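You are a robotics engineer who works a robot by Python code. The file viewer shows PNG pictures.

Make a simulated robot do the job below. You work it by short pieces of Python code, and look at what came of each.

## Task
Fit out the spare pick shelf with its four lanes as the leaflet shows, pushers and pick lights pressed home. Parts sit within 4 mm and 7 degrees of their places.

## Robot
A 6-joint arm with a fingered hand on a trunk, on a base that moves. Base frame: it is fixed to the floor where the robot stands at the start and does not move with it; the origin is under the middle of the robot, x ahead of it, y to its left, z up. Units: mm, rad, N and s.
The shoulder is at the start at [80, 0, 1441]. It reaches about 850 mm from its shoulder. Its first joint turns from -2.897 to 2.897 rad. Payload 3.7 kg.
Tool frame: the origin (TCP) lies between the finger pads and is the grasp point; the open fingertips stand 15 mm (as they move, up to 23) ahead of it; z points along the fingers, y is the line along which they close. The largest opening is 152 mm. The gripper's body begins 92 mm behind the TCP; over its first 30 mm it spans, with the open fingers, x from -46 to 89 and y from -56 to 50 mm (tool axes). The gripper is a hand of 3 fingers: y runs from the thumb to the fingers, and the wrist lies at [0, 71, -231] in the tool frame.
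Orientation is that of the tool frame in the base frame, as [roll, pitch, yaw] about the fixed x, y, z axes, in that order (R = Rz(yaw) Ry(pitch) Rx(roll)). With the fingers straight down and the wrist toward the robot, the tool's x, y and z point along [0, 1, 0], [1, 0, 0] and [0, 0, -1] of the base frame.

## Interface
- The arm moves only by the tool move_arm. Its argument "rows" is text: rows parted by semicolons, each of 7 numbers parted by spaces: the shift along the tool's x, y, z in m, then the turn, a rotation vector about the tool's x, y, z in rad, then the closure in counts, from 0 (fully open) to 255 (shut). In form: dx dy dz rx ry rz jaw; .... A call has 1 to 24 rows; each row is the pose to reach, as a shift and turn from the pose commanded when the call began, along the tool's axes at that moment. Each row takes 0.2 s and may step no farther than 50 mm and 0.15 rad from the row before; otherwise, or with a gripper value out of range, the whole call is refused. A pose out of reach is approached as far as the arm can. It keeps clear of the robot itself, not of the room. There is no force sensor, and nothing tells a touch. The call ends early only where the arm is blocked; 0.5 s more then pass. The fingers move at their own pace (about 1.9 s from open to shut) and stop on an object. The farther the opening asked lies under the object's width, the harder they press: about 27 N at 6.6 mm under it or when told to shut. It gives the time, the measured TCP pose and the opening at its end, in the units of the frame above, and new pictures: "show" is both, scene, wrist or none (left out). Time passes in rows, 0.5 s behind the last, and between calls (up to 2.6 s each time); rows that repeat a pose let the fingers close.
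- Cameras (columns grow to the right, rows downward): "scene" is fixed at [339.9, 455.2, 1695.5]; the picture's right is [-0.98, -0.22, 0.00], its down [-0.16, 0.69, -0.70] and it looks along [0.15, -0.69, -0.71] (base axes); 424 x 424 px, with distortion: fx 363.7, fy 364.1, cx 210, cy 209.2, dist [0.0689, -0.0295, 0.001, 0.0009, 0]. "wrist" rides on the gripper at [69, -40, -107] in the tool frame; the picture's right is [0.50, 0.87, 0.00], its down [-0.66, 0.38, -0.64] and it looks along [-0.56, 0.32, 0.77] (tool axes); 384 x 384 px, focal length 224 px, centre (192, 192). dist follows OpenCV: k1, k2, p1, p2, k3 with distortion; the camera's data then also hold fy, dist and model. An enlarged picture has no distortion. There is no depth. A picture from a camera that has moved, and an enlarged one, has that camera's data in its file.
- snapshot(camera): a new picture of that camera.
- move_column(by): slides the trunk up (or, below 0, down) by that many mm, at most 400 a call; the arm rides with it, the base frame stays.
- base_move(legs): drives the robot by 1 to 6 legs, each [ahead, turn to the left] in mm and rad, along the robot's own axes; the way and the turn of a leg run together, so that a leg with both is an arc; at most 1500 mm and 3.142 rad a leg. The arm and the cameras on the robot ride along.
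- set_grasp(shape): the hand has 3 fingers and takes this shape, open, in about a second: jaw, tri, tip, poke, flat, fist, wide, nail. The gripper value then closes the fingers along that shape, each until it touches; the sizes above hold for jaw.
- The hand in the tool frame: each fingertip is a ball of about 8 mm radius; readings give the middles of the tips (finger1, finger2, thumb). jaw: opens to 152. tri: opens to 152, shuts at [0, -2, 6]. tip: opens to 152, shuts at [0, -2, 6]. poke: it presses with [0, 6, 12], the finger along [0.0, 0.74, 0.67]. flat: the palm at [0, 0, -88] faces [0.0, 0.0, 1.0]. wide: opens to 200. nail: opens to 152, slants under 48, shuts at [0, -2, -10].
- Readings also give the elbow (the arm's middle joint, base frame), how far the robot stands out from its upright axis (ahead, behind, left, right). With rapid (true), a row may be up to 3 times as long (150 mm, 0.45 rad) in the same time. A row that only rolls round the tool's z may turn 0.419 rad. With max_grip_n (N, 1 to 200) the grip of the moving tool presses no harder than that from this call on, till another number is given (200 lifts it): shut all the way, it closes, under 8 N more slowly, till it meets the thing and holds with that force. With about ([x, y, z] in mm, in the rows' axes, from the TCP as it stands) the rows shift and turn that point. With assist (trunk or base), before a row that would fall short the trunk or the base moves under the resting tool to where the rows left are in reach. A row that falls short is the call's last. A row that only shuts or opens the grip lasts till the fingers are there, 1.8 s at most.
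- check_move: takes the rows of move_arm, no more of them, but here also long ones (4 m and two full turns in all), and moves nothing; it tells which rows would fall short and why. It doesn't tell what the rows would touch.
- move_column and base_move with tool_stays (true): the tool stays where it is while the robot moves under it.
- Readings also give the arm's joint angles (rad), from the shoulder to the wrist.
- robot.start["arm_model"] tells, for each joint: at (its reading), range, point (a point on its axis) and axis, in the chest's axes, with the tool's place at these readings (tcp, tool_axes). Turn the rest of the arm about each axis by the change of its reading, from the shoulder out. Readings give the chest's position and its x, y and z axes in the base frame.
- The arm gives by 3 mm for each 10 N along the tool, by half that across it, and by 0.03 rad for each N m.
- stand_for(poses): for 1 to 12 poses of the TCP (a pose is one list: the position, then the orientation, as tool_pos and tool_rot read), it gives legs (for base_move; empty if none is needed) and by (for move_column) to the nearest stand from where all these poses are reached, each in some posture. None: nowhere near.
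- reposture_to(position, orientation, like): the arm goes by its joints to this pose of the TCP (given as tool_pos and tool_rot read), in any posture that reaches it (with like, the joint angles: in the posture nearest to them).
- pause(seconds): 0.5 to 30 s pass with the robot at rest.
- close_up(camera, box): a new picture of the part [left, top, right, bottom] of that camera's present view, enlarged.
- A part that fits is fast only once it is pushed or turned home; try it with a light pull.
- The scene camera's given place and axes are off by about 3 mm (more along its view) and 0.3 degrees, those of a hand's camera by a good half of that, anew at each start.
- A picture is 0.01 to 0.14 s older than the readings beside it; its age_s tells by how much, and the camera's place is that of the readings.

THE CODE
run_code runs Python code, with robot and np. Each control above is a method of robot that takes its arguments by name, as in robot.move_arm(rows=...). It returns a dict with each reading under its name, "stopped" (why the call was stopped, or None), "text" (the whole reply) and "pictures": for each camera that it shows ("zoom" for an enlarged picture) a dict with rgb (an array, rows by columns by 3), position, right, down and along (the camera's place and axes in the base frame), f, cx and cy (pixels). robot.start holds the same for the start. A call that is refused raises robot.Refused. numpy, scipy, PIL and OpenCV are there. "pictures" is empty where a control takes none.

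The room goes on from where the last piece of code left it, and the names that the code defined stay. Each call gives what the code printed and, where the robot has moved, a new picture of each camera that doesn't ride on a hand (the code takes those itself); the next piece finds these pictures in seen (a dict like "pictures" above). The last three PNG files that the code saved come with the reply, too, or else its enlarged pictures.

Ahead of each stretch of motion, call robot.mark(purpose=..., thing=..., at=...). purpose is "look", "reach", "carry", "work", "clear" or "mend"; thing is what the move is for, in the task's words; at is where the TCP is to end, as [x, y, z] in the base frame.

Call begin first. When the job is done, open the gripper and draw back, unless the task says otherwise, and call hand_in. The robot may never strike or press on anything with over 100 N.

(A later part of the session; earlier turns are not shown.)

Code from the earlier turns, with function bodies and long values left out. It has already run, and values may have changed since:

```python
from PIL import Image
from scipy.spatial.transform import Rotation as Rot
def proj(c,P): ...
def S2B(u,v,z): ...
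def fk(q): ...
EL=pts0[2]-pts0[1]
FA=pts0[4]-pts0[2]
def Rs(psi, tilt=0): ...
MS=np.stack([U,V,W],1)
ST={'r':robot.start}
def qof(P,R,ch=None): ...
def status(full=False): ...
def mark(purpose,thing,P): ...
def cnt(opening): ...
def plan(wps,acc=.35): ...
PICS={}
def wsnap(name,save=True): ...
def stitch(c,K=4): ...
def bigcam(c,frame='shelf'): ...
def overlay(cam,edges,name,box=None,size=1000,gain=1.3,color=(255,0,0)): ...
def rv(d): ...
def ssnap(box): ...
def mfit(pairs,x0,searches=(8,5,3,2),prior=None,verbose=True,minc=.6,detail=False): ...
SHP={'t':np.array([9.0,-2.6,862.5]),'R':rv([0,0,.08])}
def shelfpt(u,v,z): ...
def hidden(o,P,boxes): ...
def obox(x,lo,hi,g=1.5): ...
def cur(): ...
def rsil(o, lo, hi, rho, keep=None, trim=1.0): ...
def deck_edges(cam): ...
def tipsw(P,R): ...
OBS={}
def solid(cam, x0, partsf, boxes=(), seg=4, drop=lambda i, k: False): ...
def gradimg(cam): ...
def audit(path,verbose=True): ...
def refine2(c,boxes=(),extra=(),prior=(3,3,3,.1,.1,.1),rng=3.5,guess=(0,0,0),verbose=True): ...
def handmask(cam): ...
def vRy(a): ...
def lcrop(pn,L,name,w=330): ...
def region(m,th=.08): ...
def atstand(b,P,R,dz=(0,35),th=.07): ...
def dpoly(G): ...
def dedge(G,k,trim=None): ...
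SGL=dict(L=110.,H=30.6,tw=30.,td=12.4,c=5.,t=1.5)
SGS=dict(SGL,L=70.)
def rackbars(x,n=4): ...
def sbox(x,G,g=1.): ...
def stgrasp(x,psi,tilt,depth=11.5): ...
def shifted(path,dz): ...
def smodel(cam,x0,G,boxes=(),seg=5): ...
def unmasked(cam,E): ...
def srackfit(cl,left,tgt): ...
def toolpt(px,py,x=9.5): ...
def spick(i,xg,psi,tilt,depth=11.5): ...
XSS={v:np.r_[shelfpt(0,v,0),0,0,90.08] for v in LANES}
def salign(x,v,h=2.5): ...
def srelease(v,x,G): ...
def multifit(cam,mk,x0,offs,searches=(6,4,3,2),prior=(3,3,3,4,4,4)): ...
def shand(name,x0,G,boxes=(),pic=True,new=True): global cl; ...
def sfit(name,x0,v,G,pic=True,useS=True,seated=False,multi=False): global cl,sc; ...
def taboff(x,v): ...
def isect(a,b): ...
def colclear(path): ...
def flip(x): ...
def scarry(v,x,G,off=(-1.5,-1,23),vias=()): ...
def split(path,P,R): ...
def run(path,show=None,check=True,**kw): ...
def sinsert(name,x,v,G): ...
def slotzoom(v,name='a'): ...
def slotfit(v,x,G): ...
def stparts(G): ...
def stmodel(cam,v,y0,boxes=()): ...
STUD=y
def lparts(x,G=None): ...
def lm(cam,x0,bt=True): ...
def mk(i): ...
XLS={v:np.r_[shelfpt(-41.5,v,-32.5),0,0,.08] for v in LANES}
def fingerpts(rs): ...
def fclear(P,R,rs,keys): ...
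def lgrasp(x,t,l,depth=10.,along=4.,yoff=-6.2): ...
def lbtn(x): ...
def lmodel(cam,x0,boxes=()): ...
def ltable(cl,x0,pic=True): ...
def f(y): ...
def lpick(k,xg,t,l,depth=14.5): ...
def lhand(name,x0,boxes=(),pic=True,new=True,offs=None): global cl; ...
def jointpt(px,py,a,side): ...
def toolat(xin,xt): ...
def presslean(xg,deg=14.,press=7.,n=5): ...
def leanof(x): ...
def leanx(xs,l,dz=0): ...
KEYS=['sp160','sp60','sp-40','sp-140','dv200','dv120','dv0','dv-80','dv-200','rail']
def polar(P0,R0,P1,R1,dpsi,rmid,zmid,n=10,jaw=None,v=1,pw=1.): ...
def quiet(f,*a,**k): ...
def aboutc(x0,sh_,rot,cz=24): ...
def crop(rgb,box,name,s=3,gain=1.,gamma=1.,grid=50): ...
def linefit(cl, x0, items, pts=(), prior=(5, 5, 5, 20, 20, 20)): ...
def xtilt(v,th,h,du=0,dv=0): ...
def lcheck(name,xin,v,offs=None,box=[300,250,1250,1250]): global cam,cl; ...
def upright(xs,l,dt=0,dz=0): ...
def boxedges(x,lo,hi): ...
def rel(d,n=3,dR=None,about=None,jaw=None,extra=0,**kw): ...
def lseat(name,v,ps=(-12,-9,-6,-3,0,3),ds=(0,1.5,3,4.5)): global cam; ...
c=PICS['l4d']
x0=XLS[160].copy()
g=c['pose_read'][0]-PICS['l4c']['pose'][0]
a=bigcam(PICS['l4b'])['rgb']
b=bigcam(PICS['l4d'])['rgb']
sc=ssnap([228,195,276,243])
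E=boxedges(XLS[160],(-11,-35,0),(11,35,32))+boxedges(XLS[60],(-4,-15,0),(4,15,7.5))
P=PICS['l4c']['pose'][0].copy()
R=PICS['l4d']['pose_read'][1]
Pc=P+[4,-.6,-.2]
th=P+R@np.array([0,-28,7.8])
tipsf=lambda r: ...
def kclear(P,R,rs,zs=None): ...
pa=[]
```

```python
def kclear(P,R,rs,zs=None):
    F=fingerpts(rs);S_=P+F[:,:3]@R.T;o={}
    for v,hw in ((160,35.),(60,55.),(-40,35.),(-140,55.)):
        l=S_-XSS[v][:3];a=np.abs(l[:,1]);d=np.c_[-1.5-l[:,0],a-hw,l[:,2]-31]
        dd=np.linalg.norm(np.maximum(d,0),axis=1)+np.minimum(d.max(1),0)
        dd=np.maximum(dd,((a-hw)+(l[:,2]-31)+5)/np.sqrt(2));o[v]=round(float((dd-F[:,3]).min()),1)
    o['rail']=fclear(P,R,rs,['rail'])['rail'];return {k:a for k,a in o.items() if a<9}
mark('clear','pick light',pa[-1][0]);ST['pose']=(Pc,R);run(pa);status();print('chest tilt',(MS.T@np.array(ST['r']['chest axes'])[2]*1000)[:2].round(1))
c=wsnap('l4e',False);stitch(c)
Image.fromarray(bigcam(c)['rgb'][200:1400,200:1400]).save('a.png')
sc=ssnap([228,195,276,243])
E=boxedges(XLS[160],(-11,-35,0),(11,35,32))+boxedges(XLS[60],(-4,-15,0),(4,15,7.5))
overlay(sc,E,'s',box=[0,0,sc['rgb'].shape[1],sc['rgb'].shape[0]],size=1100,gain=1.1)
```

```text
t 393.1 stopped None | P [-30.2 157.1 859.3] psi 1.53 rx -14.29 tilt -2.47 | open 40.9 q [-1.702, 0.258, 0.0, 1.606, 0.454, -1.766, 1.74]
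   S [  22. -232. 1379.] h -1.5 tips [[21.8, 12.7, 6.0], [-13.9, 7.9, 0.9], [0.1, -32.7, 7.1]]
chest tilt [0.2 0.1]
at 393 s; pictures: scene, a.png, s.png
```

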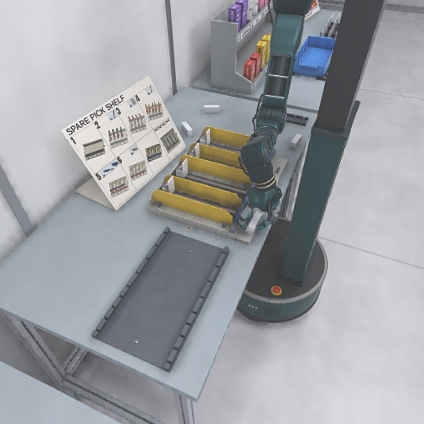

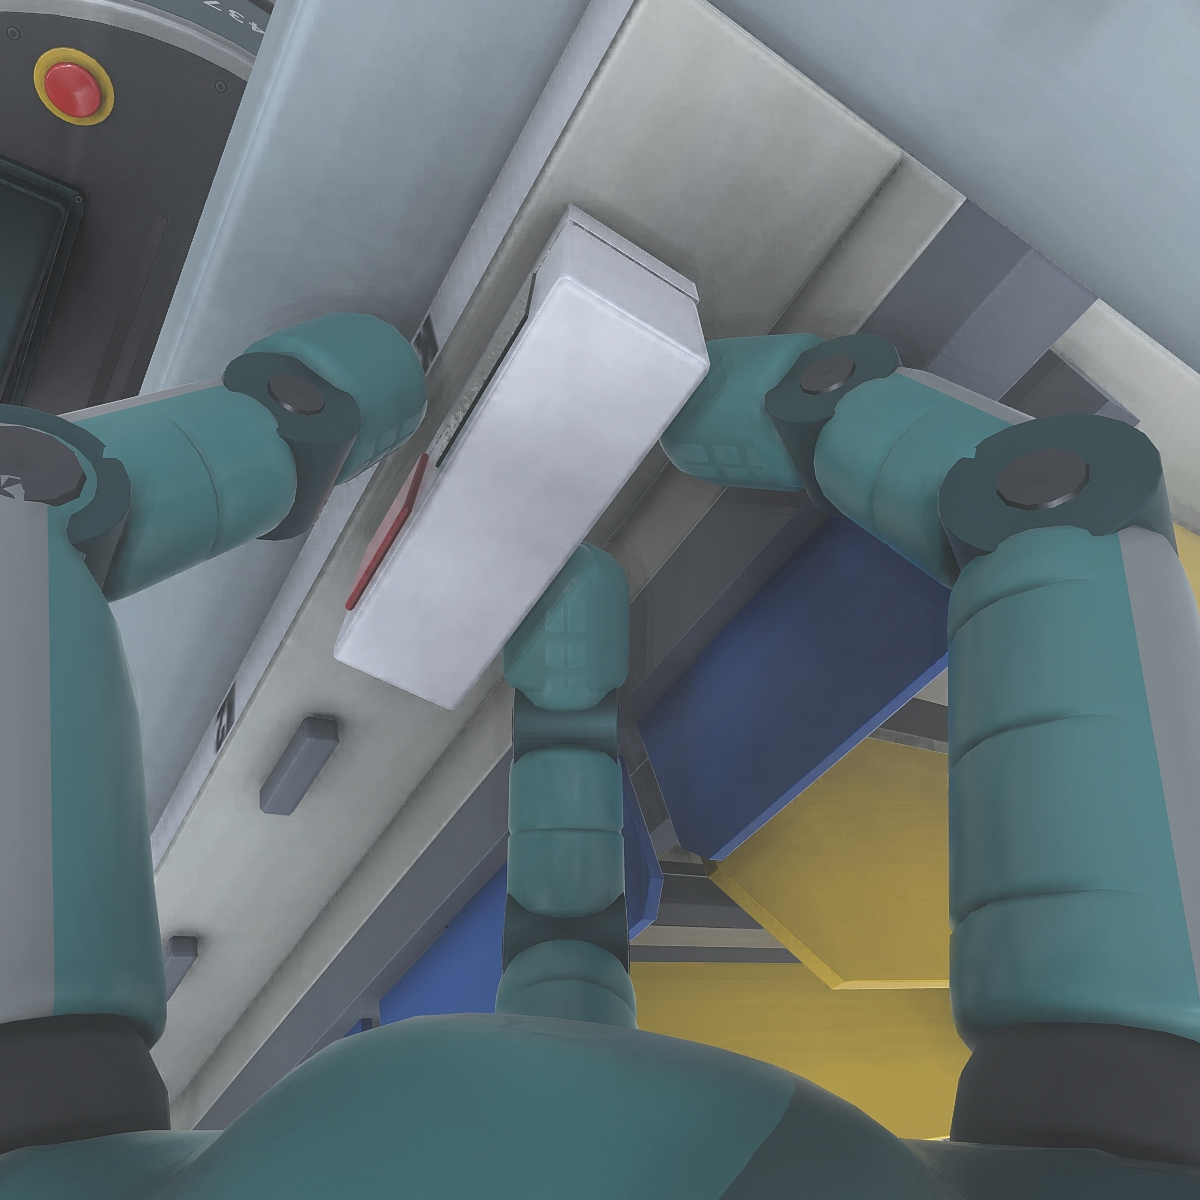

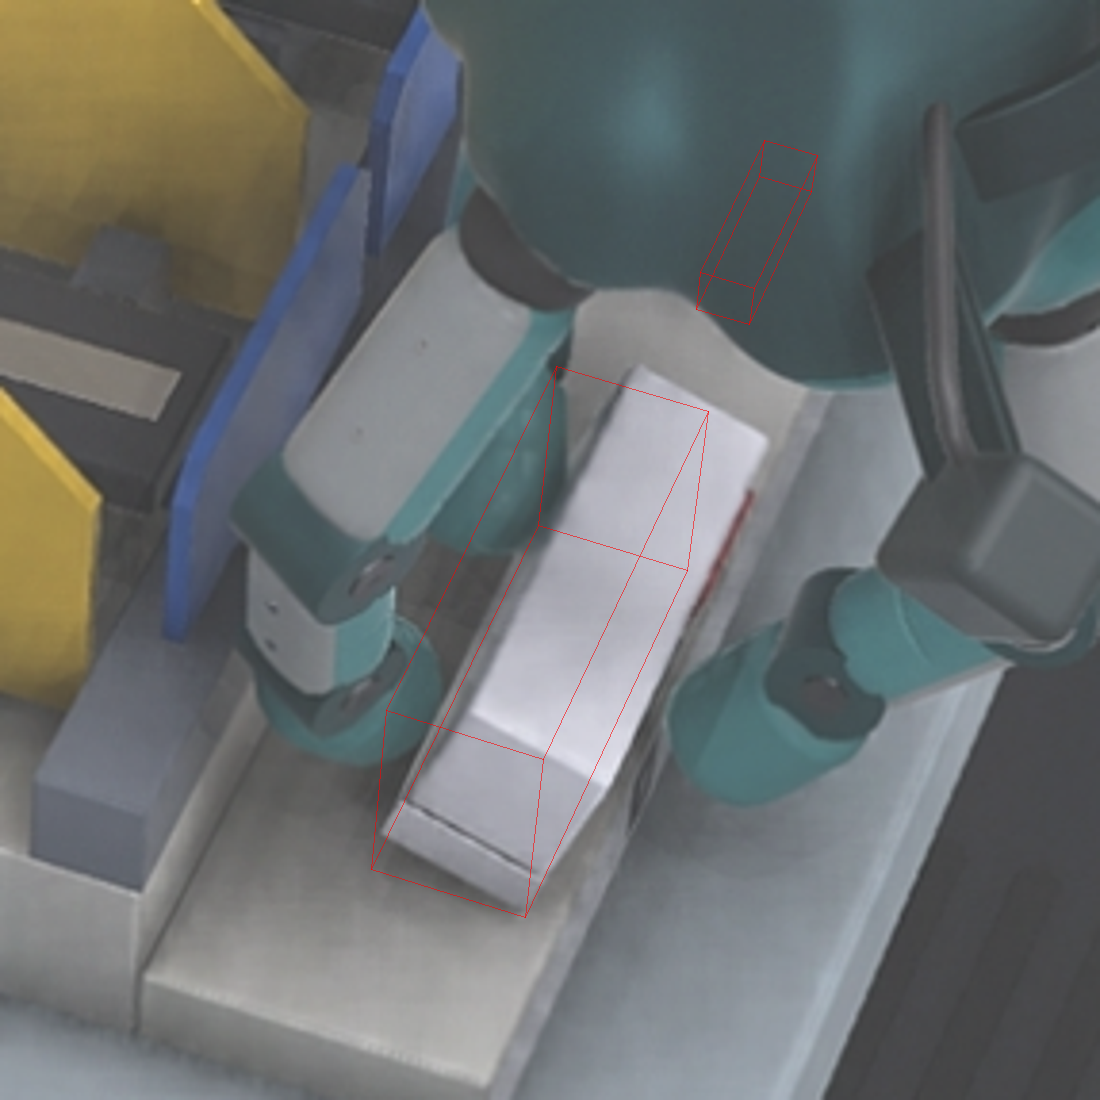

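```python
print(OBS['ledge'])
Image.new('RGB',(8,8)).save('a.png')
```

```text
(array([  9. ,  -2.6, 862.5]), array([[ 0.99999903, -0.00139626,  0.        ],
       [ 0.00139626,  0.99999903,  0.        ],
       [ 0.        ,  0.        ,  1.        ]]), array([ -58., -225.,  -46.]), array([  0. , 225. , -32.5]))
at 393 s; pictures: a.png
```

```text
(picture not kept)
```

```python
XSH=np.r_[SHP['t'],np.degrees(Rot.from_matrix(SHP['R']).as_rotvec())]
LEDGE=[-57.5,225.,-32.5,1.5]
def ledgemodel(cam,y0,boxes=()):
    H={'G':y0};pf=lambda x:[((H['G'][0],-H['G'][1],-46),(-7.,H['G'][1],H['G'][2]),H['G'][3])]
    m=solid(cam,XSH,pf,boxes,seg=8,drop=lambda i,k:k[0]==2 or k[2]<0 or (k[0]==1 and k[1]>0))
    def f(y):H['G']=y;return m(XSH)
    return f
print(rsil(np.array([0,0,100.]),(-1,-1,-1),(1,1,1),.1)[1])
ca=handmask(bigcam(PICS['l4a']));xa=np.array([-34.46,160.18,864.2,-1.52,-10.9,.84]);LB=[obox(xa,(-13,-36,-1),(12,36,33),0)]
f=ledgemodel(ca,LEDGE,LB);gradimg(ca)
y=mfit([(ca,lambda y:f([y[0],y[1],-32.5,1.5]))],LEDGE[:2],searches=(8,5,3,2),prior=[5,5])
overlay(ca,f([*y,-32.5,1.5])+stmodel(ca,60,STUD,LB)(STUD),'a',box=[300,200,1100,1300],size=1200,gain=1.0)
```

```text
[(0, -1, 1), (0, 1, 1), (1, -1, 1), (1, 1, 1)]
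fit [-57.5  225.12] sd [3.5  0.03] n [21] mad [0.11]
at 393 s; pictures: a.png
```

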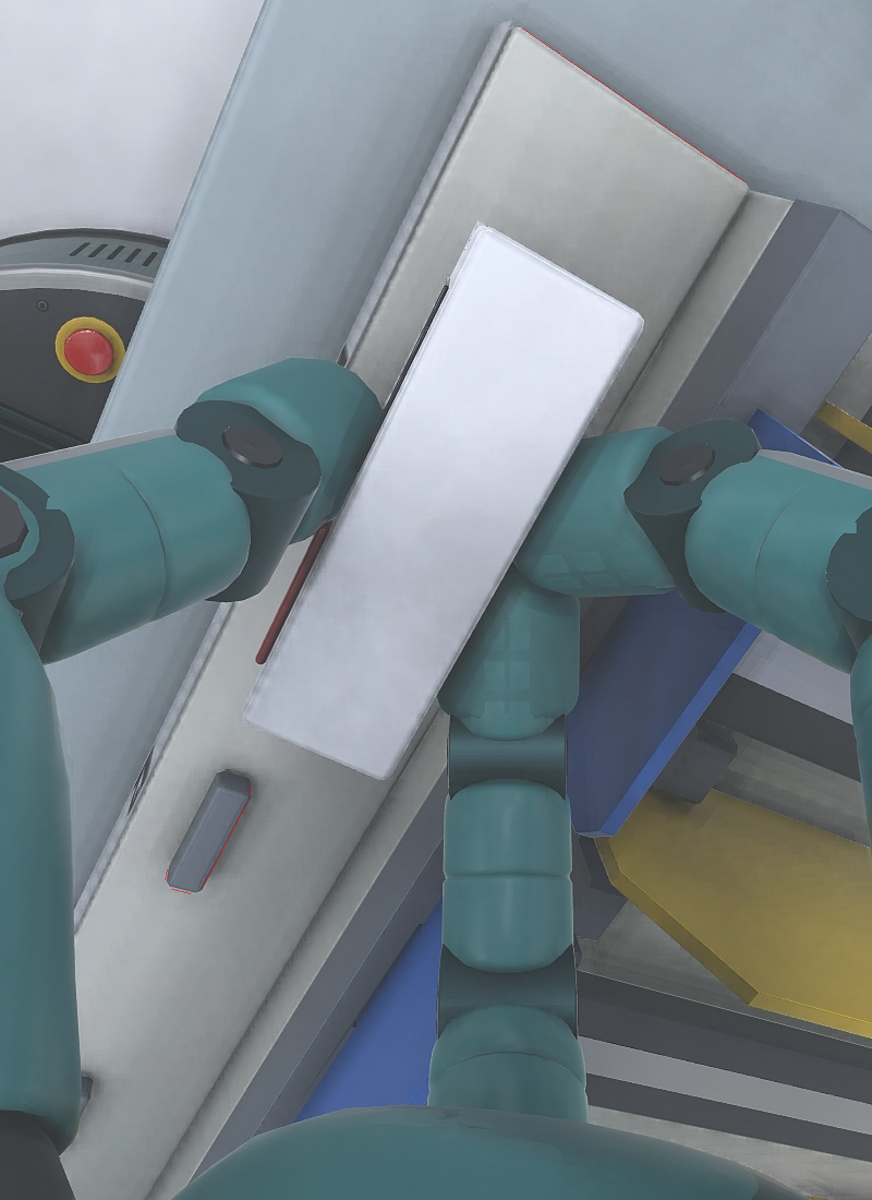

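```python
def vline(u,z,sl=0,v0=-330,v1=224,n=70):
    vs=np.linspace(v0,v1,n+1);P_=np.array([shelfpt(u+sl*v,v,z) for v in vs]);return list(zip(P_[:-1],P_[1:]))
def hit(cam,px,z):
    d=cam['along']+cam['right']*(px[0]-cam['cx'])/cam['f']+cam['down']*(px[1]-cam['cy'])/cam['f'];return cam['position']+d*(z-cam['position'][2])/d[2]
crop(ca['rgb'],[480,200,780,500],'a',3,1,1.)
for z,px in ((816.4,[(300+262/1.0909,200),(300+95/1.0909,200+440/1.0909)]),):
    print([ (SHP['R'].T@(hit(ca,p,z)-SHP['t'])).round(1) for p in px])
```

```text
[array([-92.4, 208.7, -46.1]), array([-91.4, 127.6, -46.1])]
at 393 s; pictures: a.png
```

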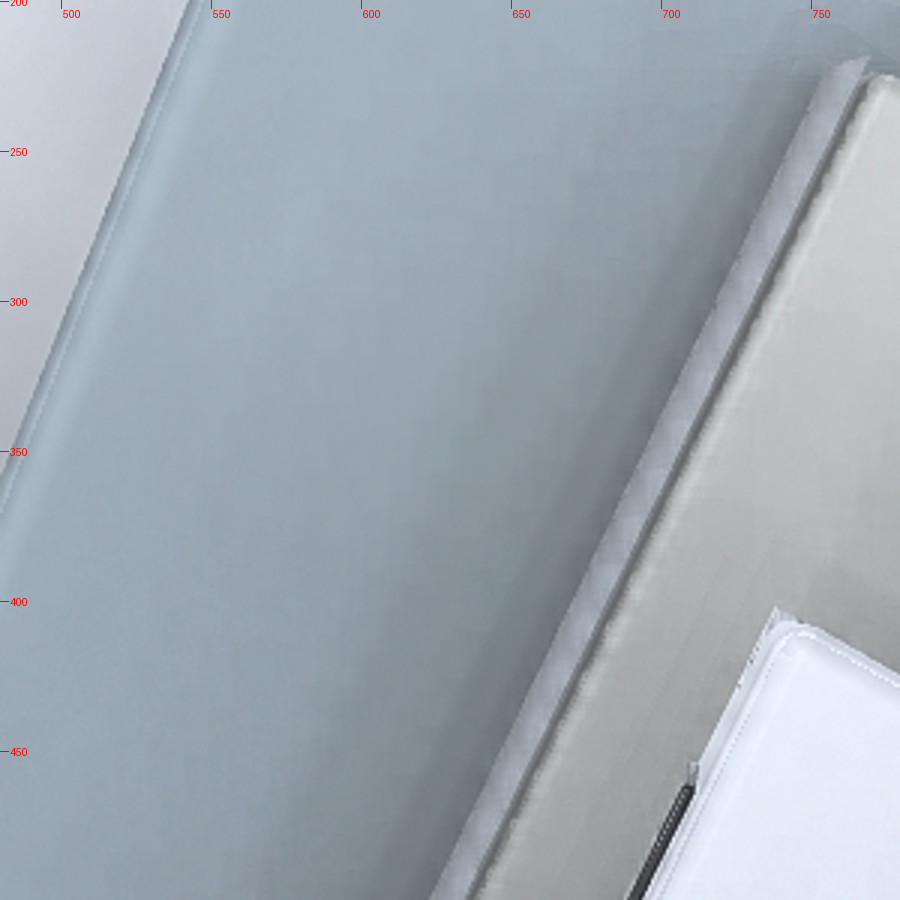

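```python
loc=lambda p:SHP['R'].T@(p-SHP['t'])
a1,a2=loc(hit(ca,(543,200),815.4)),loc(hit(ca,(480,354),815.4));b1=loc(hit(ca,(690,347),817.5));print(a1,a2,b1)
def vis(cam,E,boxes):
    A=np.array([e[0] for e in E]);B=np.array([e[1] for e in E]);ok=~hidden(cam['position'],A,boxes)&~hidden(cam['position'],B,boxes)
    q=proj(cam,A);ok&=(q>0).all(1)&(q<1536).all(1)&((A-cam['position'])@cam['along']>10);return ok
def lm(f,y0):
    ok=vis(ca,f(y0),LB);return lambda y:[e for e,k in zip(f(y),ok) if k]
ft_=lambda y:vline(y[0],-47.1,y[1],-330,330,100);fb_=lambda y:vline(y[0],-45,0,-224,224)
TE=mfit([(ca,lm(ft_,[a1[0],0]))],[a1[0],0],searches=(10,6,3,2),prior=[5,.02]);LE=mfit([(ca,lm(fb_,[b1[0]]))],[b1[0]],searches=(4,3,2),prior=[5])
LEDGE=[-57.5,225.1,-32.5,1.5]
LIGHTS={}
def refine3(c,x0,rng=3.5):
    c['pose']=c.get('pose_read',c['pose']);cm=bigcam(c);bx_=[obox(x0,(-17,-37,-1),(15,37,37),0)]+[obox(x_,(-12,-35,0),(11,35,32),1) for x_ in LIGHTS.values()]
    ex=list(deck_edges(cm))+list(ledgemodel(cm,LEDGE,bx_)(LEDGE))+ft_(TE)+fb_(LE)
    for v in XLS: ex+=list(stmodel(cm,v,STUD,bx_)(STUD))
    return refine2(c,bx_,extra=ex,rng=rng)
for n in ('l4b','l4c','l4d','l4e'):
    c=PICS[n];cam=refine3(c,leanx(XLS[160],12,3));print(n,c['pose_read'][0].round(1),c['pose'][0].round(2))
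overlay(cam,cam['E'],'a',box=[200,100,1536,1400],size=1100,gain=1.1)
```

```text
[-92.00186122 208.97220601 -47.1       ] [-92.36748725 180.51364794 -47.1       ] [-58.72429786 200.66723571 -45.        ]
fit [-92.18   0.  ] sd [0.1 0. ] n [54] mad [0.05]
fit [-57.77] sd [0.02] n [40] mad [0.14]
fit [-1.32 -1.87 -0.4   0.01  0.05  0.12] sd [0.04 0.03 0.05 0.04 0.05 0.01] n [220] mad [0.15]
l4b [-25.1 154.2 859. ] [-23.75 156.02 859.4 ]
fit [-1.12 -1.18  0.83 -0.09  0.11  0.04] sd [0.05 0.04 0.06 0.04 0.06 0.01] n [251] mad [0.13]
l4c [-25.9 155.  857.7] [-24.73 156.21 856.87]
fit [ 0.8  -2.19  0.05 -0.05  0.05  0.1 ] sd [0.04 0.03 0.05 0.04 0.05 0.01] n [258] mad [0.26]
l4d [-23.5 154.4 857.2] [-24.31 156.65 857.15]
fit [ 0.03 -1.85  0.59 -0.05 -0.35  0.14] sd [0.04 0.03 0.03 0.03 0.06 0.01] n [229] mad [0.23]
l4e [-30.2 157.1 859.3] [-30.25 159.   858.71]
at 393 s; pictures: a.png
```

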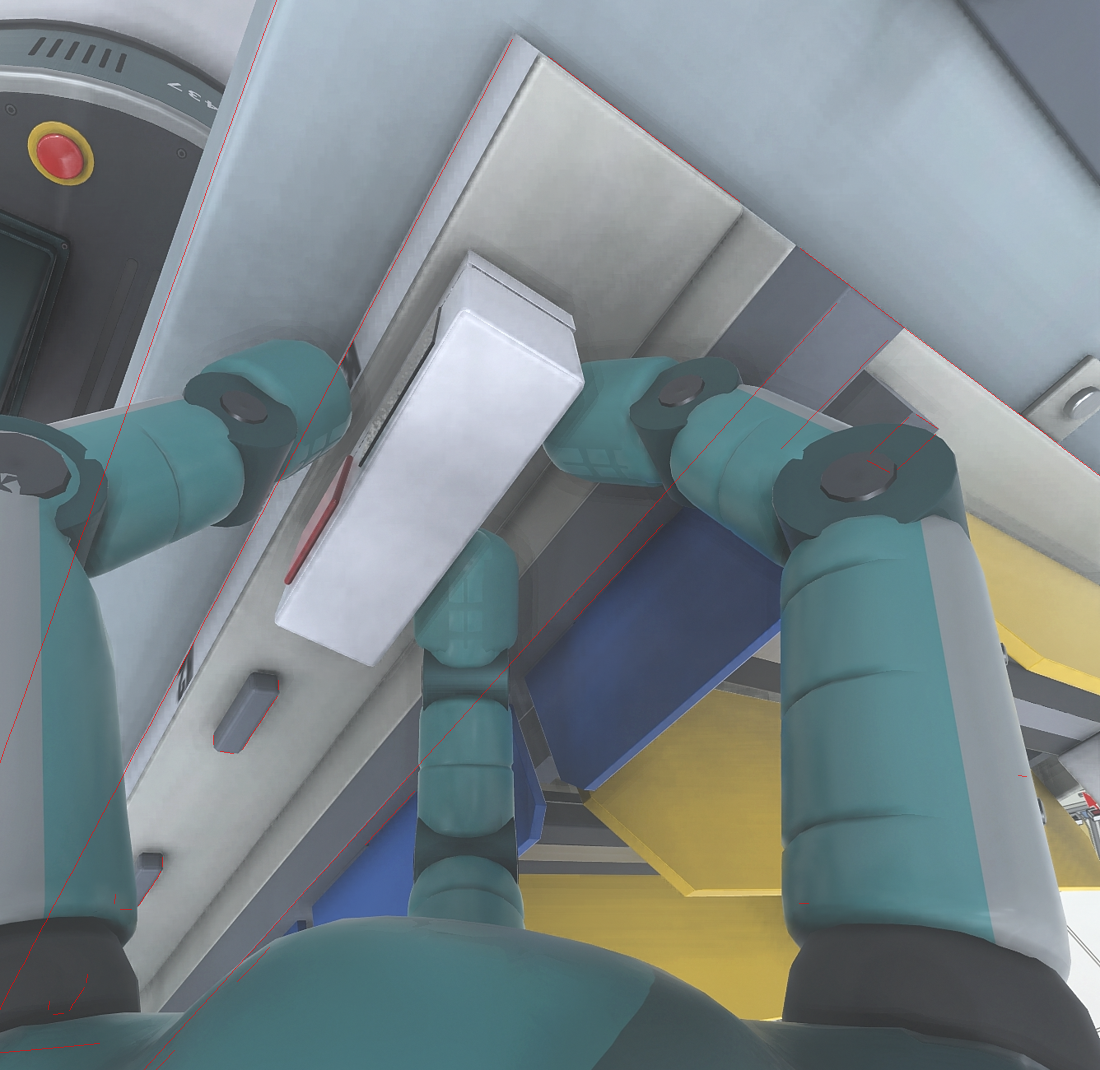

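```python
ST['pose']=PICS['l4e']['pose']
def lseat(name,v,ps=(-12,-9,-6,-3,0,3),ds=(0,1.5,3,4.5),new=True,x0=None):
    global cam
    if new: c=wsnap(name,False);stitch(c)
    c=PICS[name];xs=XLS[v].copy()
    cam=refine3(c,leanx(xs,-np.mean(ps),3));ST['pose']=c['pose']
    offs=[aboutc(xs,np.array([a,b_,d]),[0,p,w],0)-xs for a in (-2,-1,0,1,2) for b_ in (-1,0,1) for d in ds for p in ps for w in (-1.5,0,1.5)]
    x=lhand(name,xs,new=False,offs=offs,pic=False);x=lhand(name,x,new=False,offs=[np.zeros(6)])
    print('TCP',cur()[0].round(2),'light - seat',(x-XLS[v]).round(2),'lean in hand',leanof(x));print(((tipsw(*cur())-x[:3])@rv(x[3:])).round(1).tolist());return x
x=lseat('l4e',160,ps=(-24,-21,-18,-15,-12),new=False)
E=boxedges(x,(-11,-35,0),(11,35,32))+boxedges(XLS[160],(-4,-15,0),(4,15,7.5))
overlay(sc,E,'s',box=[0,0,sc['rgb'].shape[1],sc['rgb'].shape[0]],size=1100,gain=1.1)
l_=(np.array([XLS[160][:3]+[a,b,z] for a,z in ((-4,0),(-4,7.5),(4,7.5),(4,0)) for b in (-15,15)])-x[:3])@rv(x[3:]);print(l_.round(1))
```

```text
fit [ 0.03 -1.85  0.59 -0.05 -0.35  0.14] sd [0.04 0.03 0.03 0.03 0.06 0.01] n [229] mad [0.23]
scores [5.54, 5.47, 5.47, 5.19] [-27.39 156.03 831.79  -5.47 -23.78  -2.42]
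moved in its own frame [ 5.33 -1.32  1.79] [ -5.49 -23.78  -2.5 ]
scores [7.4] [-32.62 157.36 834.54   0.07 -18.34   0.16]
moved in its own frame [-3.69  0.77  4.74] [5.84 5.46 1.65]
TCP [-30.25 159.   858.71] light - seat [  0.11   0.02   4.54   0.07 -18.34   0.08] lean in hand -4.5
[[21.7, 24.0, 16.3], [17.9, -12.0, 20.0], [-23.3, 1.4, 17.7]]
[[ -5.4 -15.   -3. ]
 [ -5.3  15.   -3. ]
 [ -3.  -15.    4.1]
 [ -2.9  15.    4.1]
 [  4.6 -15.    1.6]
 [  4.7  15.    1.6]
 [  2.2 -15.   -5.5]
 [  2.3  15.   -5.6]]
at 393 s; pictures: a.png, s.png
```

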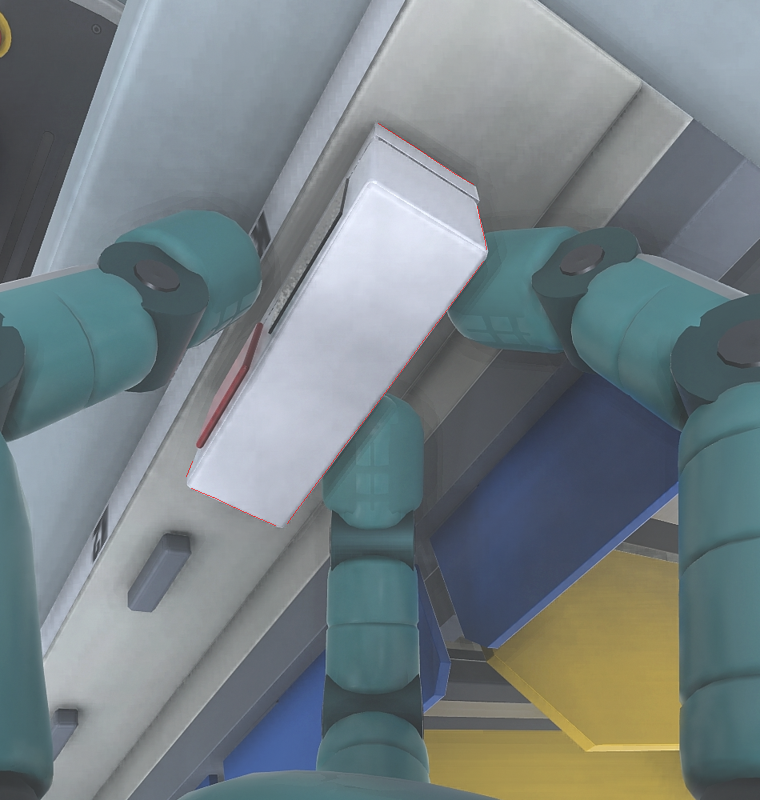

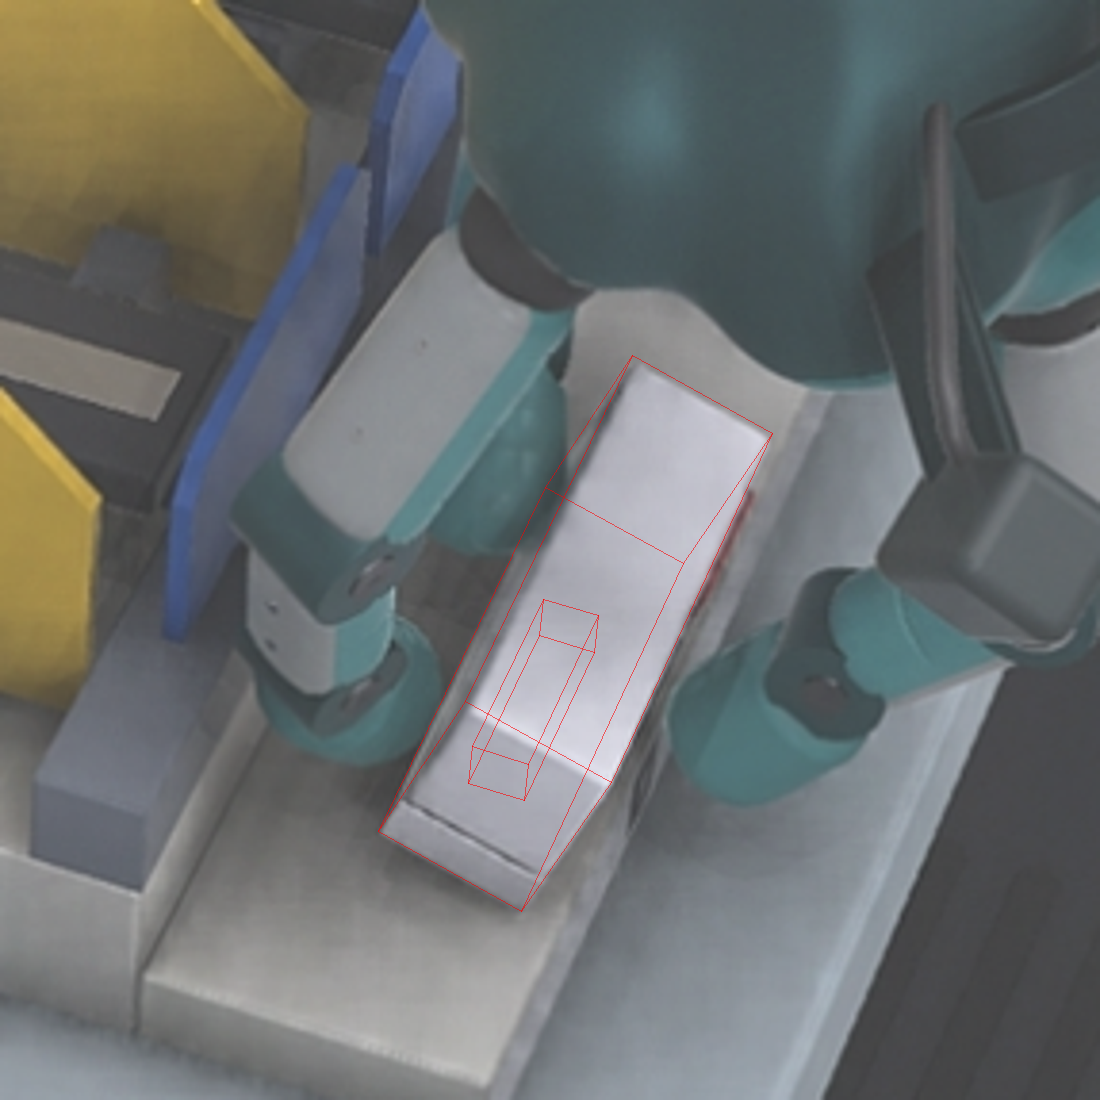

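```python
P,R=cur();T=tipsw(P,R);print(T)
for d in ([0,0,0],[3,0,8],[7,0,11],[11,0,12.5],[11,0,16],[11,0,20]):
    print(d,kclear(P+d,R,(25.2,16,32.7)),kclear(P+d,R,(30,30,30)),(T+d-XLS[160][:3]).round(1).tolist())
Image.new('RGB',(8,8)).save('a.png')
```

```text
[[-17.2 181.4 856.9]
 [-21.9 145.4 859.1]
 [-60.3 158.7 844. ]]
[0, 0, 0] {} {160: 7.8, 60: 4.7, 'rail': 5.9} [[15.5, 24.1, 26.9], [10.8, -11.9, 29.1], [-27.6, 1.4, 14.0]]
[3, 0, 8] {160: 8.8, 'rail': 7.1} {160: 4.8, 60: 7.3, 'rail': 3.0} [[18.5, 24.1, 34.9], [13.8, -11.9, 37.1], [-24.6, 1.4, 22.0]]
[7, 0, 11] {160: 4.8, 'rail': 4.1} {160: 0.8, 60: 4.8, 'rail': -0.1} [[22.5, 24.1, 37.9], [17.8, -11.9, 40.1], [-20.6, 1.4, 25.0]]
[11, 0, 12.5] {160: 1.3, 'rail': 1.5} {160: -2.4, 60: 1.9, 'rail': -2.2} [[26.5, 24.1, 39.4], [21.8, -11.9, 41.6], [-16.6, 1.4, 26.5]]
[11, 0, 16] {160: 1.3, 'rail': 4.1} {160: -2.4, 60: 3.9, 'rail': 0.9} [[26.5, 24.1, 42.9], [21.8, -11.9, 45.1], [-16.6, 1.4, 30.0]]
[11, 0, 20] {160: 2.4, 'rail': 7.3} {160: -0.7, 60: 5.9, 'rail': 4.7} [[26.5, 24.1, 46.9], [21.8, -11.9, 49.1], [-16.6, 1.4, 34.0]]
at 393 s; pictures: a.png
```

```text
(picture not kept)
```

```python
mark('mend','pick light',P+[8,0,12.5])
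pa=[(P+d,R,cnt(o)) for d,o in (([1.2,0,4],43),([3,0,8.5],42),([5,0,11],40),([6.8,0,12],38),([8,0,12.5],37))]
run(pa);status();print('chest tilt',(MS.T@np.array(ST['r']['chest axes'])[2]*1000)[:2].round(1))
x=lseat('l4f',160,ps=(-18,-15,-12,-9,-6,-3,0,3))
def sview(v,x=None,size=900):
    global sc
    q=proj(dict(robot.start['pictures']['scene']),S2B(*(XLS[v][:3]+[0,0,20])))[0];h=24;sc=ssnap([int(q[0])-h,int(q[1])-h,int(q[0])+h,int(q[1])+h])
    overlay(sc,boxedges(XLS[v] if x is None else x,(-11,-35,0),(11,35,32)),'s',box=[0,0,sc['rgb'].shape[1],sc['rgb'].shape[0]],size=size,gain=1.1)
sview(160)
```

```text
t 394.6 stopped None | P [-21.2 156.8 870.8] psi 1.39 rx -14.23 tilt -2.59 | open 39.8 q [-1.679, 0.262, 0.0, 1.644, 0.461, -1.813, 1.742]
   S [  22. -232. 1380.] h -1.5 tips [[21.8, 12.7, 6.0], [-20.6, 11.7, 4.9], [0.3, -27.5, 5.5]]
chest tilt [-0.2  0.1]
fit [ 1.57 -2.2   0.08 -0.03 -0.05  0.07] sd [0.06 0.03 0.03 0.02 0.06 0.01] n [236] mad [0.3]
scores [6.39, 6.39, 6.39, 4.5] [-32.81 157.38 834.67   0.1   10.36   0.3 ]
moved in its own frame [-0.09  0.04  4.67] [ 0.11 10.36  0.22]
scores [7.14] [-32.84 157.38 834.67   0.09  10.44   0.27]
moved in its own frame [-0.02 -0.01 -0.01] [-0.    0.08 -0.03]
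TCP [-22.77 159.02 870.72] light - seat [-0.11  0.03  4.67  0.09 10.44  0.19] lean in hand 24.5
[[16.6, 24.0, 37.9], [16.8, -18.4, 36.9], [-19.4, 1.7, 20.9]]
at 395 s; pictures: scene, a.png, s.png
```

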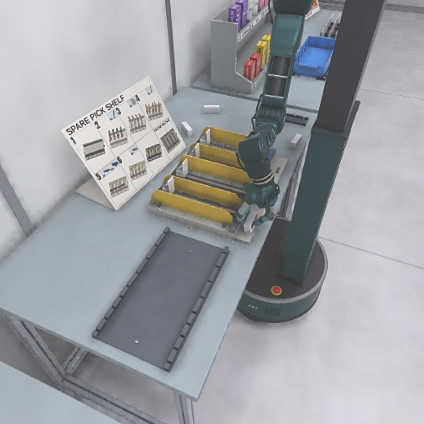

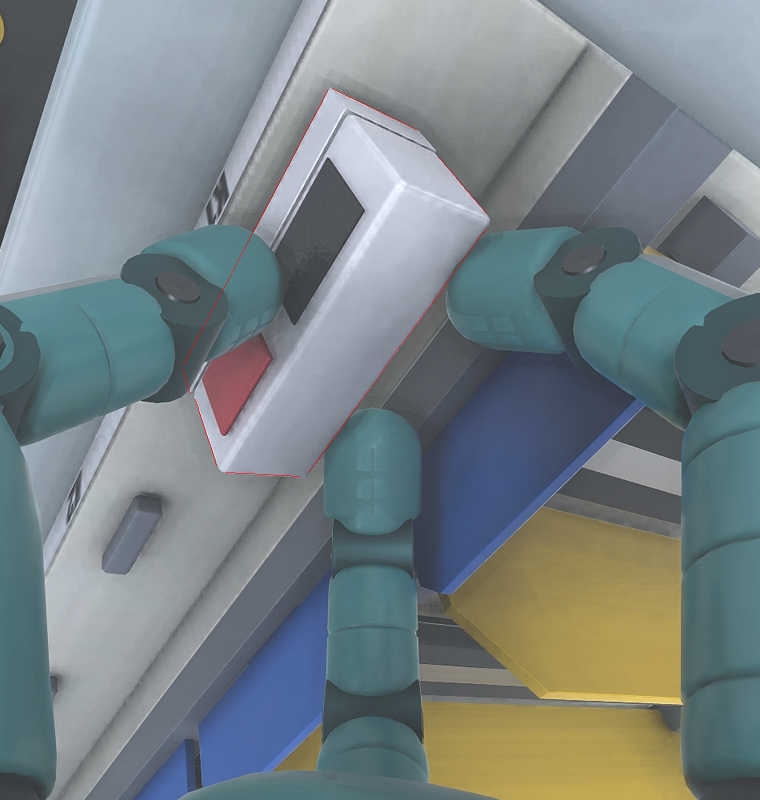

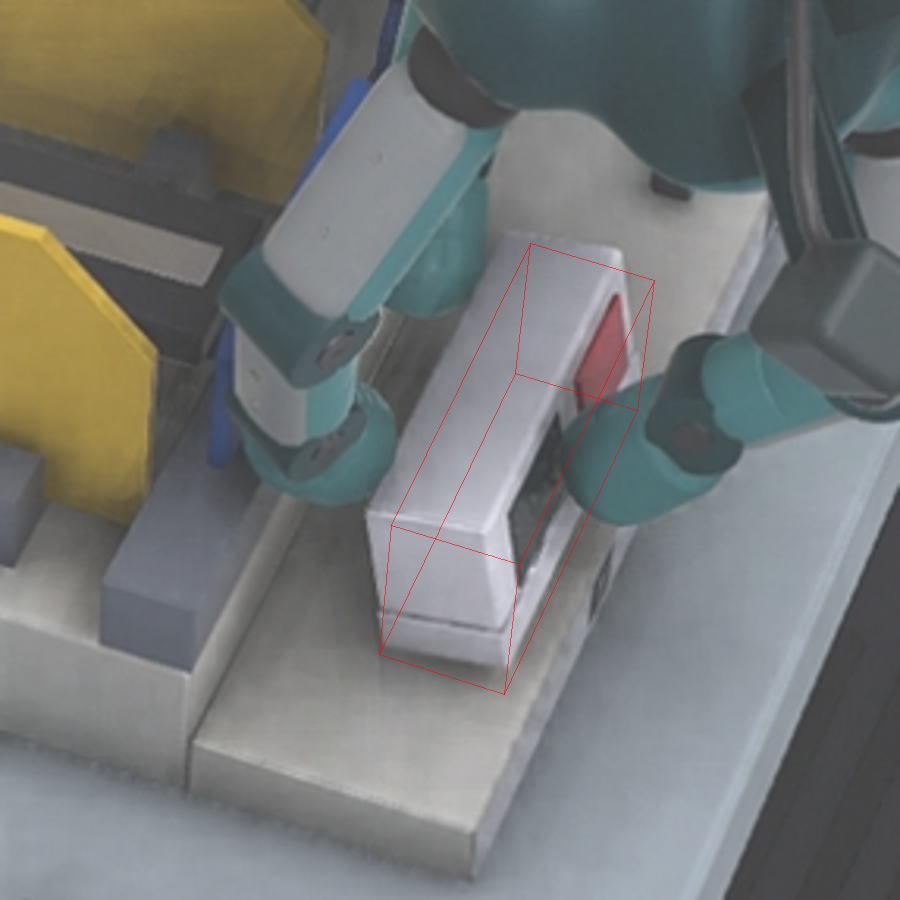

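```python
P,R=cur();R0=Rs(0.08,0);print(cnt(2),cnt(0),cnt(37))
Ph=np.array([-20.4,157.35,886.])
wps=[dict(P=P+[0,-.5,12.5],R=rv([0,5,0])@R,jaw=cnt(33),v=.2,b=3),dict(P=Ph,R=R0,jaw=cnt(2),v=.4)]
pa=plan(wps);print(audit(pa))
def ballclear(P,R,r,xl):
    T=P+tipsf(r)@R.T-R[:,2];l=(T-xl[:3])@rv(xl[3:]);d=np.maximum(np.array([-9.7,-33.7,0])-l,l-[9.7,33.7,30.7]);return (np.linalg.norm(np.maximum(d,0),axis=1)-9.3).round(1)
def xrock(v,th): return np.r_[XLS[v][:3]+[0,0,4.6],0,th,.08]
opn=lambda c:np.interp(c,[cnt(152),cnt(100),cnt(60),cnt(40),cnt(20),cnt(0)],[152,100,60,40,20,0])
for p,r,j in pa: print(p.round(1),j,ballclear(p,r,opn(j)/2+8,xrock(160,10)),ballclear(p,r,opn(j)/2+8,xrock(160,18)),kclear(p,r,[opn(j)/2+8]*3))
Image.new('RGB',(8,8)).save('a.png')
```

```text
252 255 193
Traceback (most recent call last):
  File "code116", line 5, in audit
    qs=[qof(p,r) for p,r,j in path]
        ~~~^^^^^
  File "code18", line 12, in qof
    c,A=ch or chest(); return aik(A.T@(np.array(P)-c),A.T@R)
                              ~~~^^^^^^^^^^^^^^^^^^^^^^^^^^^
  File "code15", line 19, in aik
    M=(Rz(-q1)@Ry(-(q2+q4))).T@R@R0.T   # = Rz(-q5)Ry(-q6)Rz(-q7)
               ~~^^^^^^^^^^
  File "code15", line 7, in Ry
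    def Ry(a): c,s=np.cos(a),np.sin(a);return np.array([[c,0,s],[0,1,0],[-s,0,c]])
                                              ~~~~~~~~^^^^^^^^^^^^^^^^^^^^^^^^^^^^
ValueError: setting an array element with a sequence. The requested array has an inhomogeneous shape after 2 dimensions. The detected shape was (3, 3) + inhomogeneous part.
at 395 s; pictures: none, as the robot has not moved
```

```python
import linecache
P0,R0,pts0,_=fk(np.zeros(7));a1=np.arctan2(EL[0],-EL[2]);a2=np.arctan2(FA[0],-FA[2])
import ast,types,dis
def gnames(co):
    s={i.argval for i in dis.get_instructions(co) if i.opname=='LOAD_GLOBAL'}
    for k in co.co_consts:
        if isinstance(k,types.CodeType): s|=gnames(k)
    return s
def assigned(n):
    s=set()
    try:t_=ast.parse(''.join(linecache.getlines('code%d'%n)))
    except Exception: return s
    def walk(nd):
        for ch in ast.iter_child_nodes(nd):
            if isinstance(ch,ast.FunctionDef): s.add(ch.name);continue
            if isinstance(ch,(ast.Lambda,ast.ListComp,ast.DictComp,ast.SetComp,ast.GeneratorExp)):continue
            if isinstance(ch,ast.Name) and isinstance(ch.ctx,ast.Store): s.add(ch.id)
            walk(ch)
    walk(t_);return s
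NC=max(int(k[4:]) for k in linecache.cache if k.startswith('code') and k[4:].isdigit());print(NC)
first=int(polar.__code__.co_filename[4:])-6
new=set().union(*[assigned(n) for n in range(first,NC+1)]);use={}
for k_,f_ in list(globals().items()):
    if isinstance(f_,types.FunctionType) and f_.__code__.co_filename.startswith('code') and int(f_.__code__.co_filename[4:])<first:
        for g_ in gnames(f_.__code__)&new: use.setdefault(g_,[]).append(k_)
print(use);print(qof(*cur()).round(3),ST['r']['joint angles'])
Image.new('RGB',(8,8)).save('a.png')
```

```text
259
{'R0': ['aik', 'vik'], 'a2': ['aik', 'vik'], 'a1': ['aik', 'vik'], 'cl': ['res', 'trkfit', 't1fit', 'pfit', 'pfit2', 'seatfit', 'dfit', 'dreach', 'dlift', 'shand', 'sfit', 'slotzoom', 'slotfit', 'lhand'], 'm': ['mod'], 'xs': ['rescene'], 'sc': ['trkfit', 't1fit', 'pfit', 'pfit2', 'seatfit', 'dfit', 'sfit'], 'k': ['f_']}
[-1.682  0.265  0.     1.635  0.461 -1.805  1.742] [-1.679, 0.262, 0.0, 1.644, 0.461, -1.813, 1.742]
at 395 s; pictures: a.png
```

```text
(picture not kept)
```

```python
P,R=cur();RU=Rs(0.08,0)
Ph=np.array([-20.4,157.35,886.])
wps=[dict(P=P+[0,-.5,12.5],R=rv([0,5,0])@R,jaw=cnt(33),v=.2,b=3),dict(P=Ph,R=RU,jaw=cnt(2),v=.4)]
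pa=plan(wps);print(audit(pa))
def ballclear(P,R,r,xl):
    T=P+tipsf(r)@R.T-R[:,2];l=(T-xl[:3])@rv(xl[3:]);d=np.maximum(np.array([-9.7,-33.7,0])-l,l-[9.7,33.7,30.7]);return (np.linalg.norm(np.maximum(d,0),axis=1)-9.3).round(1)
def xrock(v,th): return np.r_[XLS[v][:3]+[0,0,4.6],0,th,.08]
opn=lambda c:152*(255-c)/255
for p,r,j in pa: print(p.round(1),j,ballclear(p,r,opn(j)/2+8,xrock(160,10)),ballclear(p,r,opn(j)/2+8,xrock(160,18)),kclear(p,r,[opn(j)/2+8]*3))
Image.new('RGB',(8,8)).save('a.png')
```

```text
rows 8 min margin 0.13 at 7 elbow min 1.61 body 71 at 0 max dq 0.05 zmin 873 end q [-1.52  0.29  0.    1.61  0.74 -1.87  1.74]
True
[-22.8 158.9 873.2] 194 [ 2.5  2.4 -0.4] [2.2 1.1 2.7] {160: 1.4, 60: 7.0, 'rail': 2.7}
[-22.8 158.8 876.7] 196 [4.6 4.  0. ] [5.  3.7 3.8] {160: 1.3, 60: 8.1, 'rail': 5.1}
[-22.8 158.6 880.3] 198 [7.2 6.1 0.6] [7.9 6.4 4.8] {160: 2.0, 'rail': 7.8}
[-22.7 158.5 883.2] 202 [9.1 8.  1.7] [10.1  8.7  5.2] {160: 2.1}
[-22.1 158.2 884.1] 216 [8.3 7.5 0.9] [9.4 8.5 3.1] {160: 2.7}
[-21.4 157.8 884.9] 231 [7.7 7.3 2.1] [8.8 8.4 2.4] {160: 4.0}
[-20.7 157.5 885.7] 246 [7.6 7.5 4.5] [8.4 8.3 3.4] {160: 5.1}
[-20.4 157.4 886. ] 252 [7.6 7.6 5.3] [8.4 8.4 4.3] {160: 5.5}
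at 395 s; pictures: a.png
```

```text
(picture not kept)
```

```python
mark('work','pick light',Ph);run(pa,max_grip_n=25);status()
x=lseat('l4g',160,ps=(6,9,12,15,18,21,24),ds=(3,4.5,6));sview(160,x)
```

```text
t 396.4 stopped None | P [-19.2 156.7 887.9] psi 0.03 rx -0.21 tilt -0.11 | open 31.3 q [-1.524, 0.288, 0.0, 1.632, 0.735, -1.881, 1.745]
   S [  23. -232. 1380.] h -1.5 tips [[14.4, 8.7, 4.6], [-14.0, 7.7, 3.6], [0.2, -24.8, 5.1]]
fit [-0.3  -0.64  0.84  0.13  0.03  0.11] sd [0.06 0.04 0.04 0.02 0.04 0.01] n [245] mad [0.19]
scores [3.83, 3.81, 3.75, 3.51] [-39.29 155.09 836.31  -2.26  28.96  -0.79]
moved in its own frame [-6.57 -2.24  6.31] [-2.24 28.96 -0.87]
scores [3.45] [-39.3  155.34 837.43  -2.39  28.55  -0.73]
moved in its own frame [-0.55  0.2   0.98] [-0.14 -0.41  0.01]
TCP [-18.95 157.32 887.06] light - seat [-6.58 -2.01  7.43 -2.39 28.55 -0.81] lean in hand 28.8
[[3.7, 14.5, 54.1], [2.9, -14.0, 53.4], [-25.2, 0.3, 37.0]]
at 396 s; pictures: scene, a.png, s.png
```

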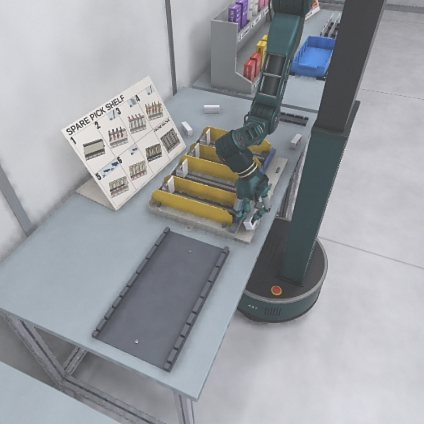

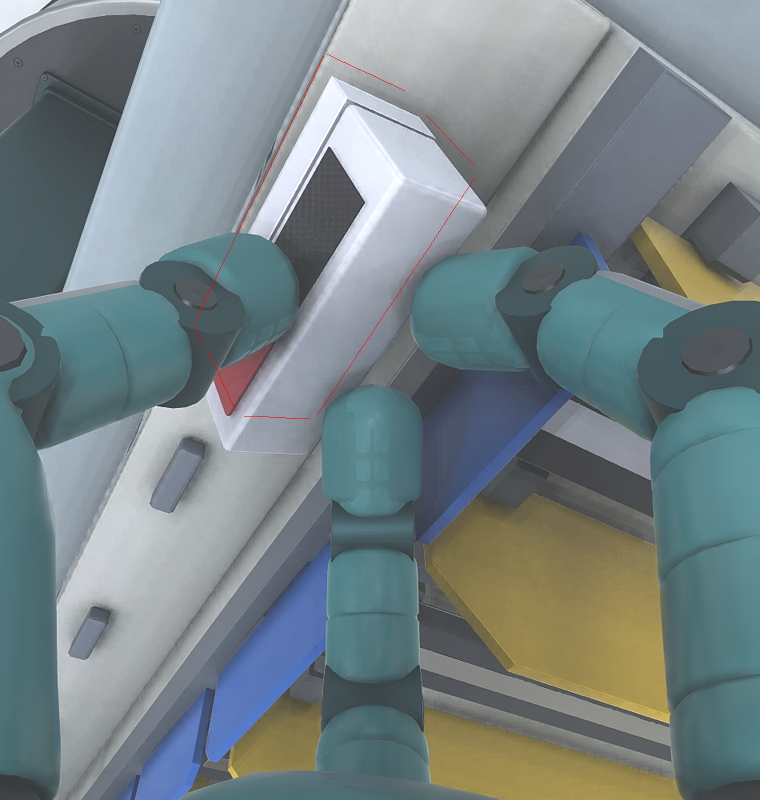

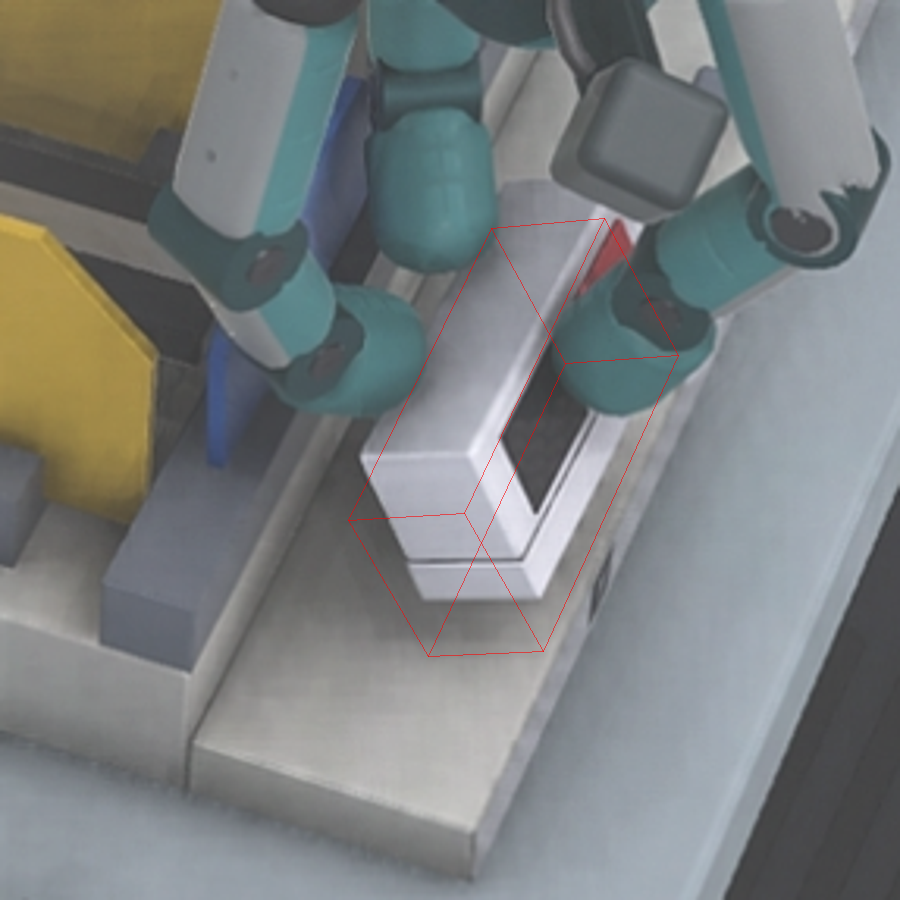

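```python
xg=np.r_[XLS[160][:3]+[-4,0,17],0,24,0]
offs=[aboutc(xg,np.array([a,b_,d]),[r,p,w],20)-xg for a in (-4,-2,0,2,4) for b_ in (-2,0,2) for d in (-4,-2,0,2,4) for r in (0,) for p in (-4,-2,0,2,4) for w in (-2,0,2)]
x=lhand('l4g',xg,new=False,offs=offs,pic=False);x=lhand('l4g',x,new=False,offs=[np.zeros(6)])
print('TCP',cur()[0].round(2),'light - seat',(x-XLS[160]).round(2),'lean in hand',leanof(x));print(((tipsw(*cur())-x[:3])@rv(x[3:])).round(1).tolist())
overlay(sc,boxedges(x,(-11,-35,0),(11,35,32)),'s',box=[0,0,sc['rgb'].shape[1],sc['rgb'].shape[0]],size=900,gain=1.1)
```

```text
scores [5.92, 5.88, 5.85, 5.84] [-37.79 155.35 848.69  -0.14  24.42  -1.23]
moved in its own frame [-1.66 -1.99  1.11] [ 0.12  0.43 -1.22]
scores [6.31] [-37.8  155.35 848.64  -0.12  24.42  -1.3 ]
moved in its own frame [ 0.   -0.   -0.05] [ 0.03 -0.01 -0.06]
TCP [-18.95 157.32 887.06] light - seat [-5.08 -1.99 18.64 -0.12 24.42 -1.38] lean in hand 24.6
[[10.8, 16.7, 42.2], [10.0, -11.7, 42.7], [-19.2, 1.9, 27.8]]
at 396 s; pictures: a.png, s.png
```

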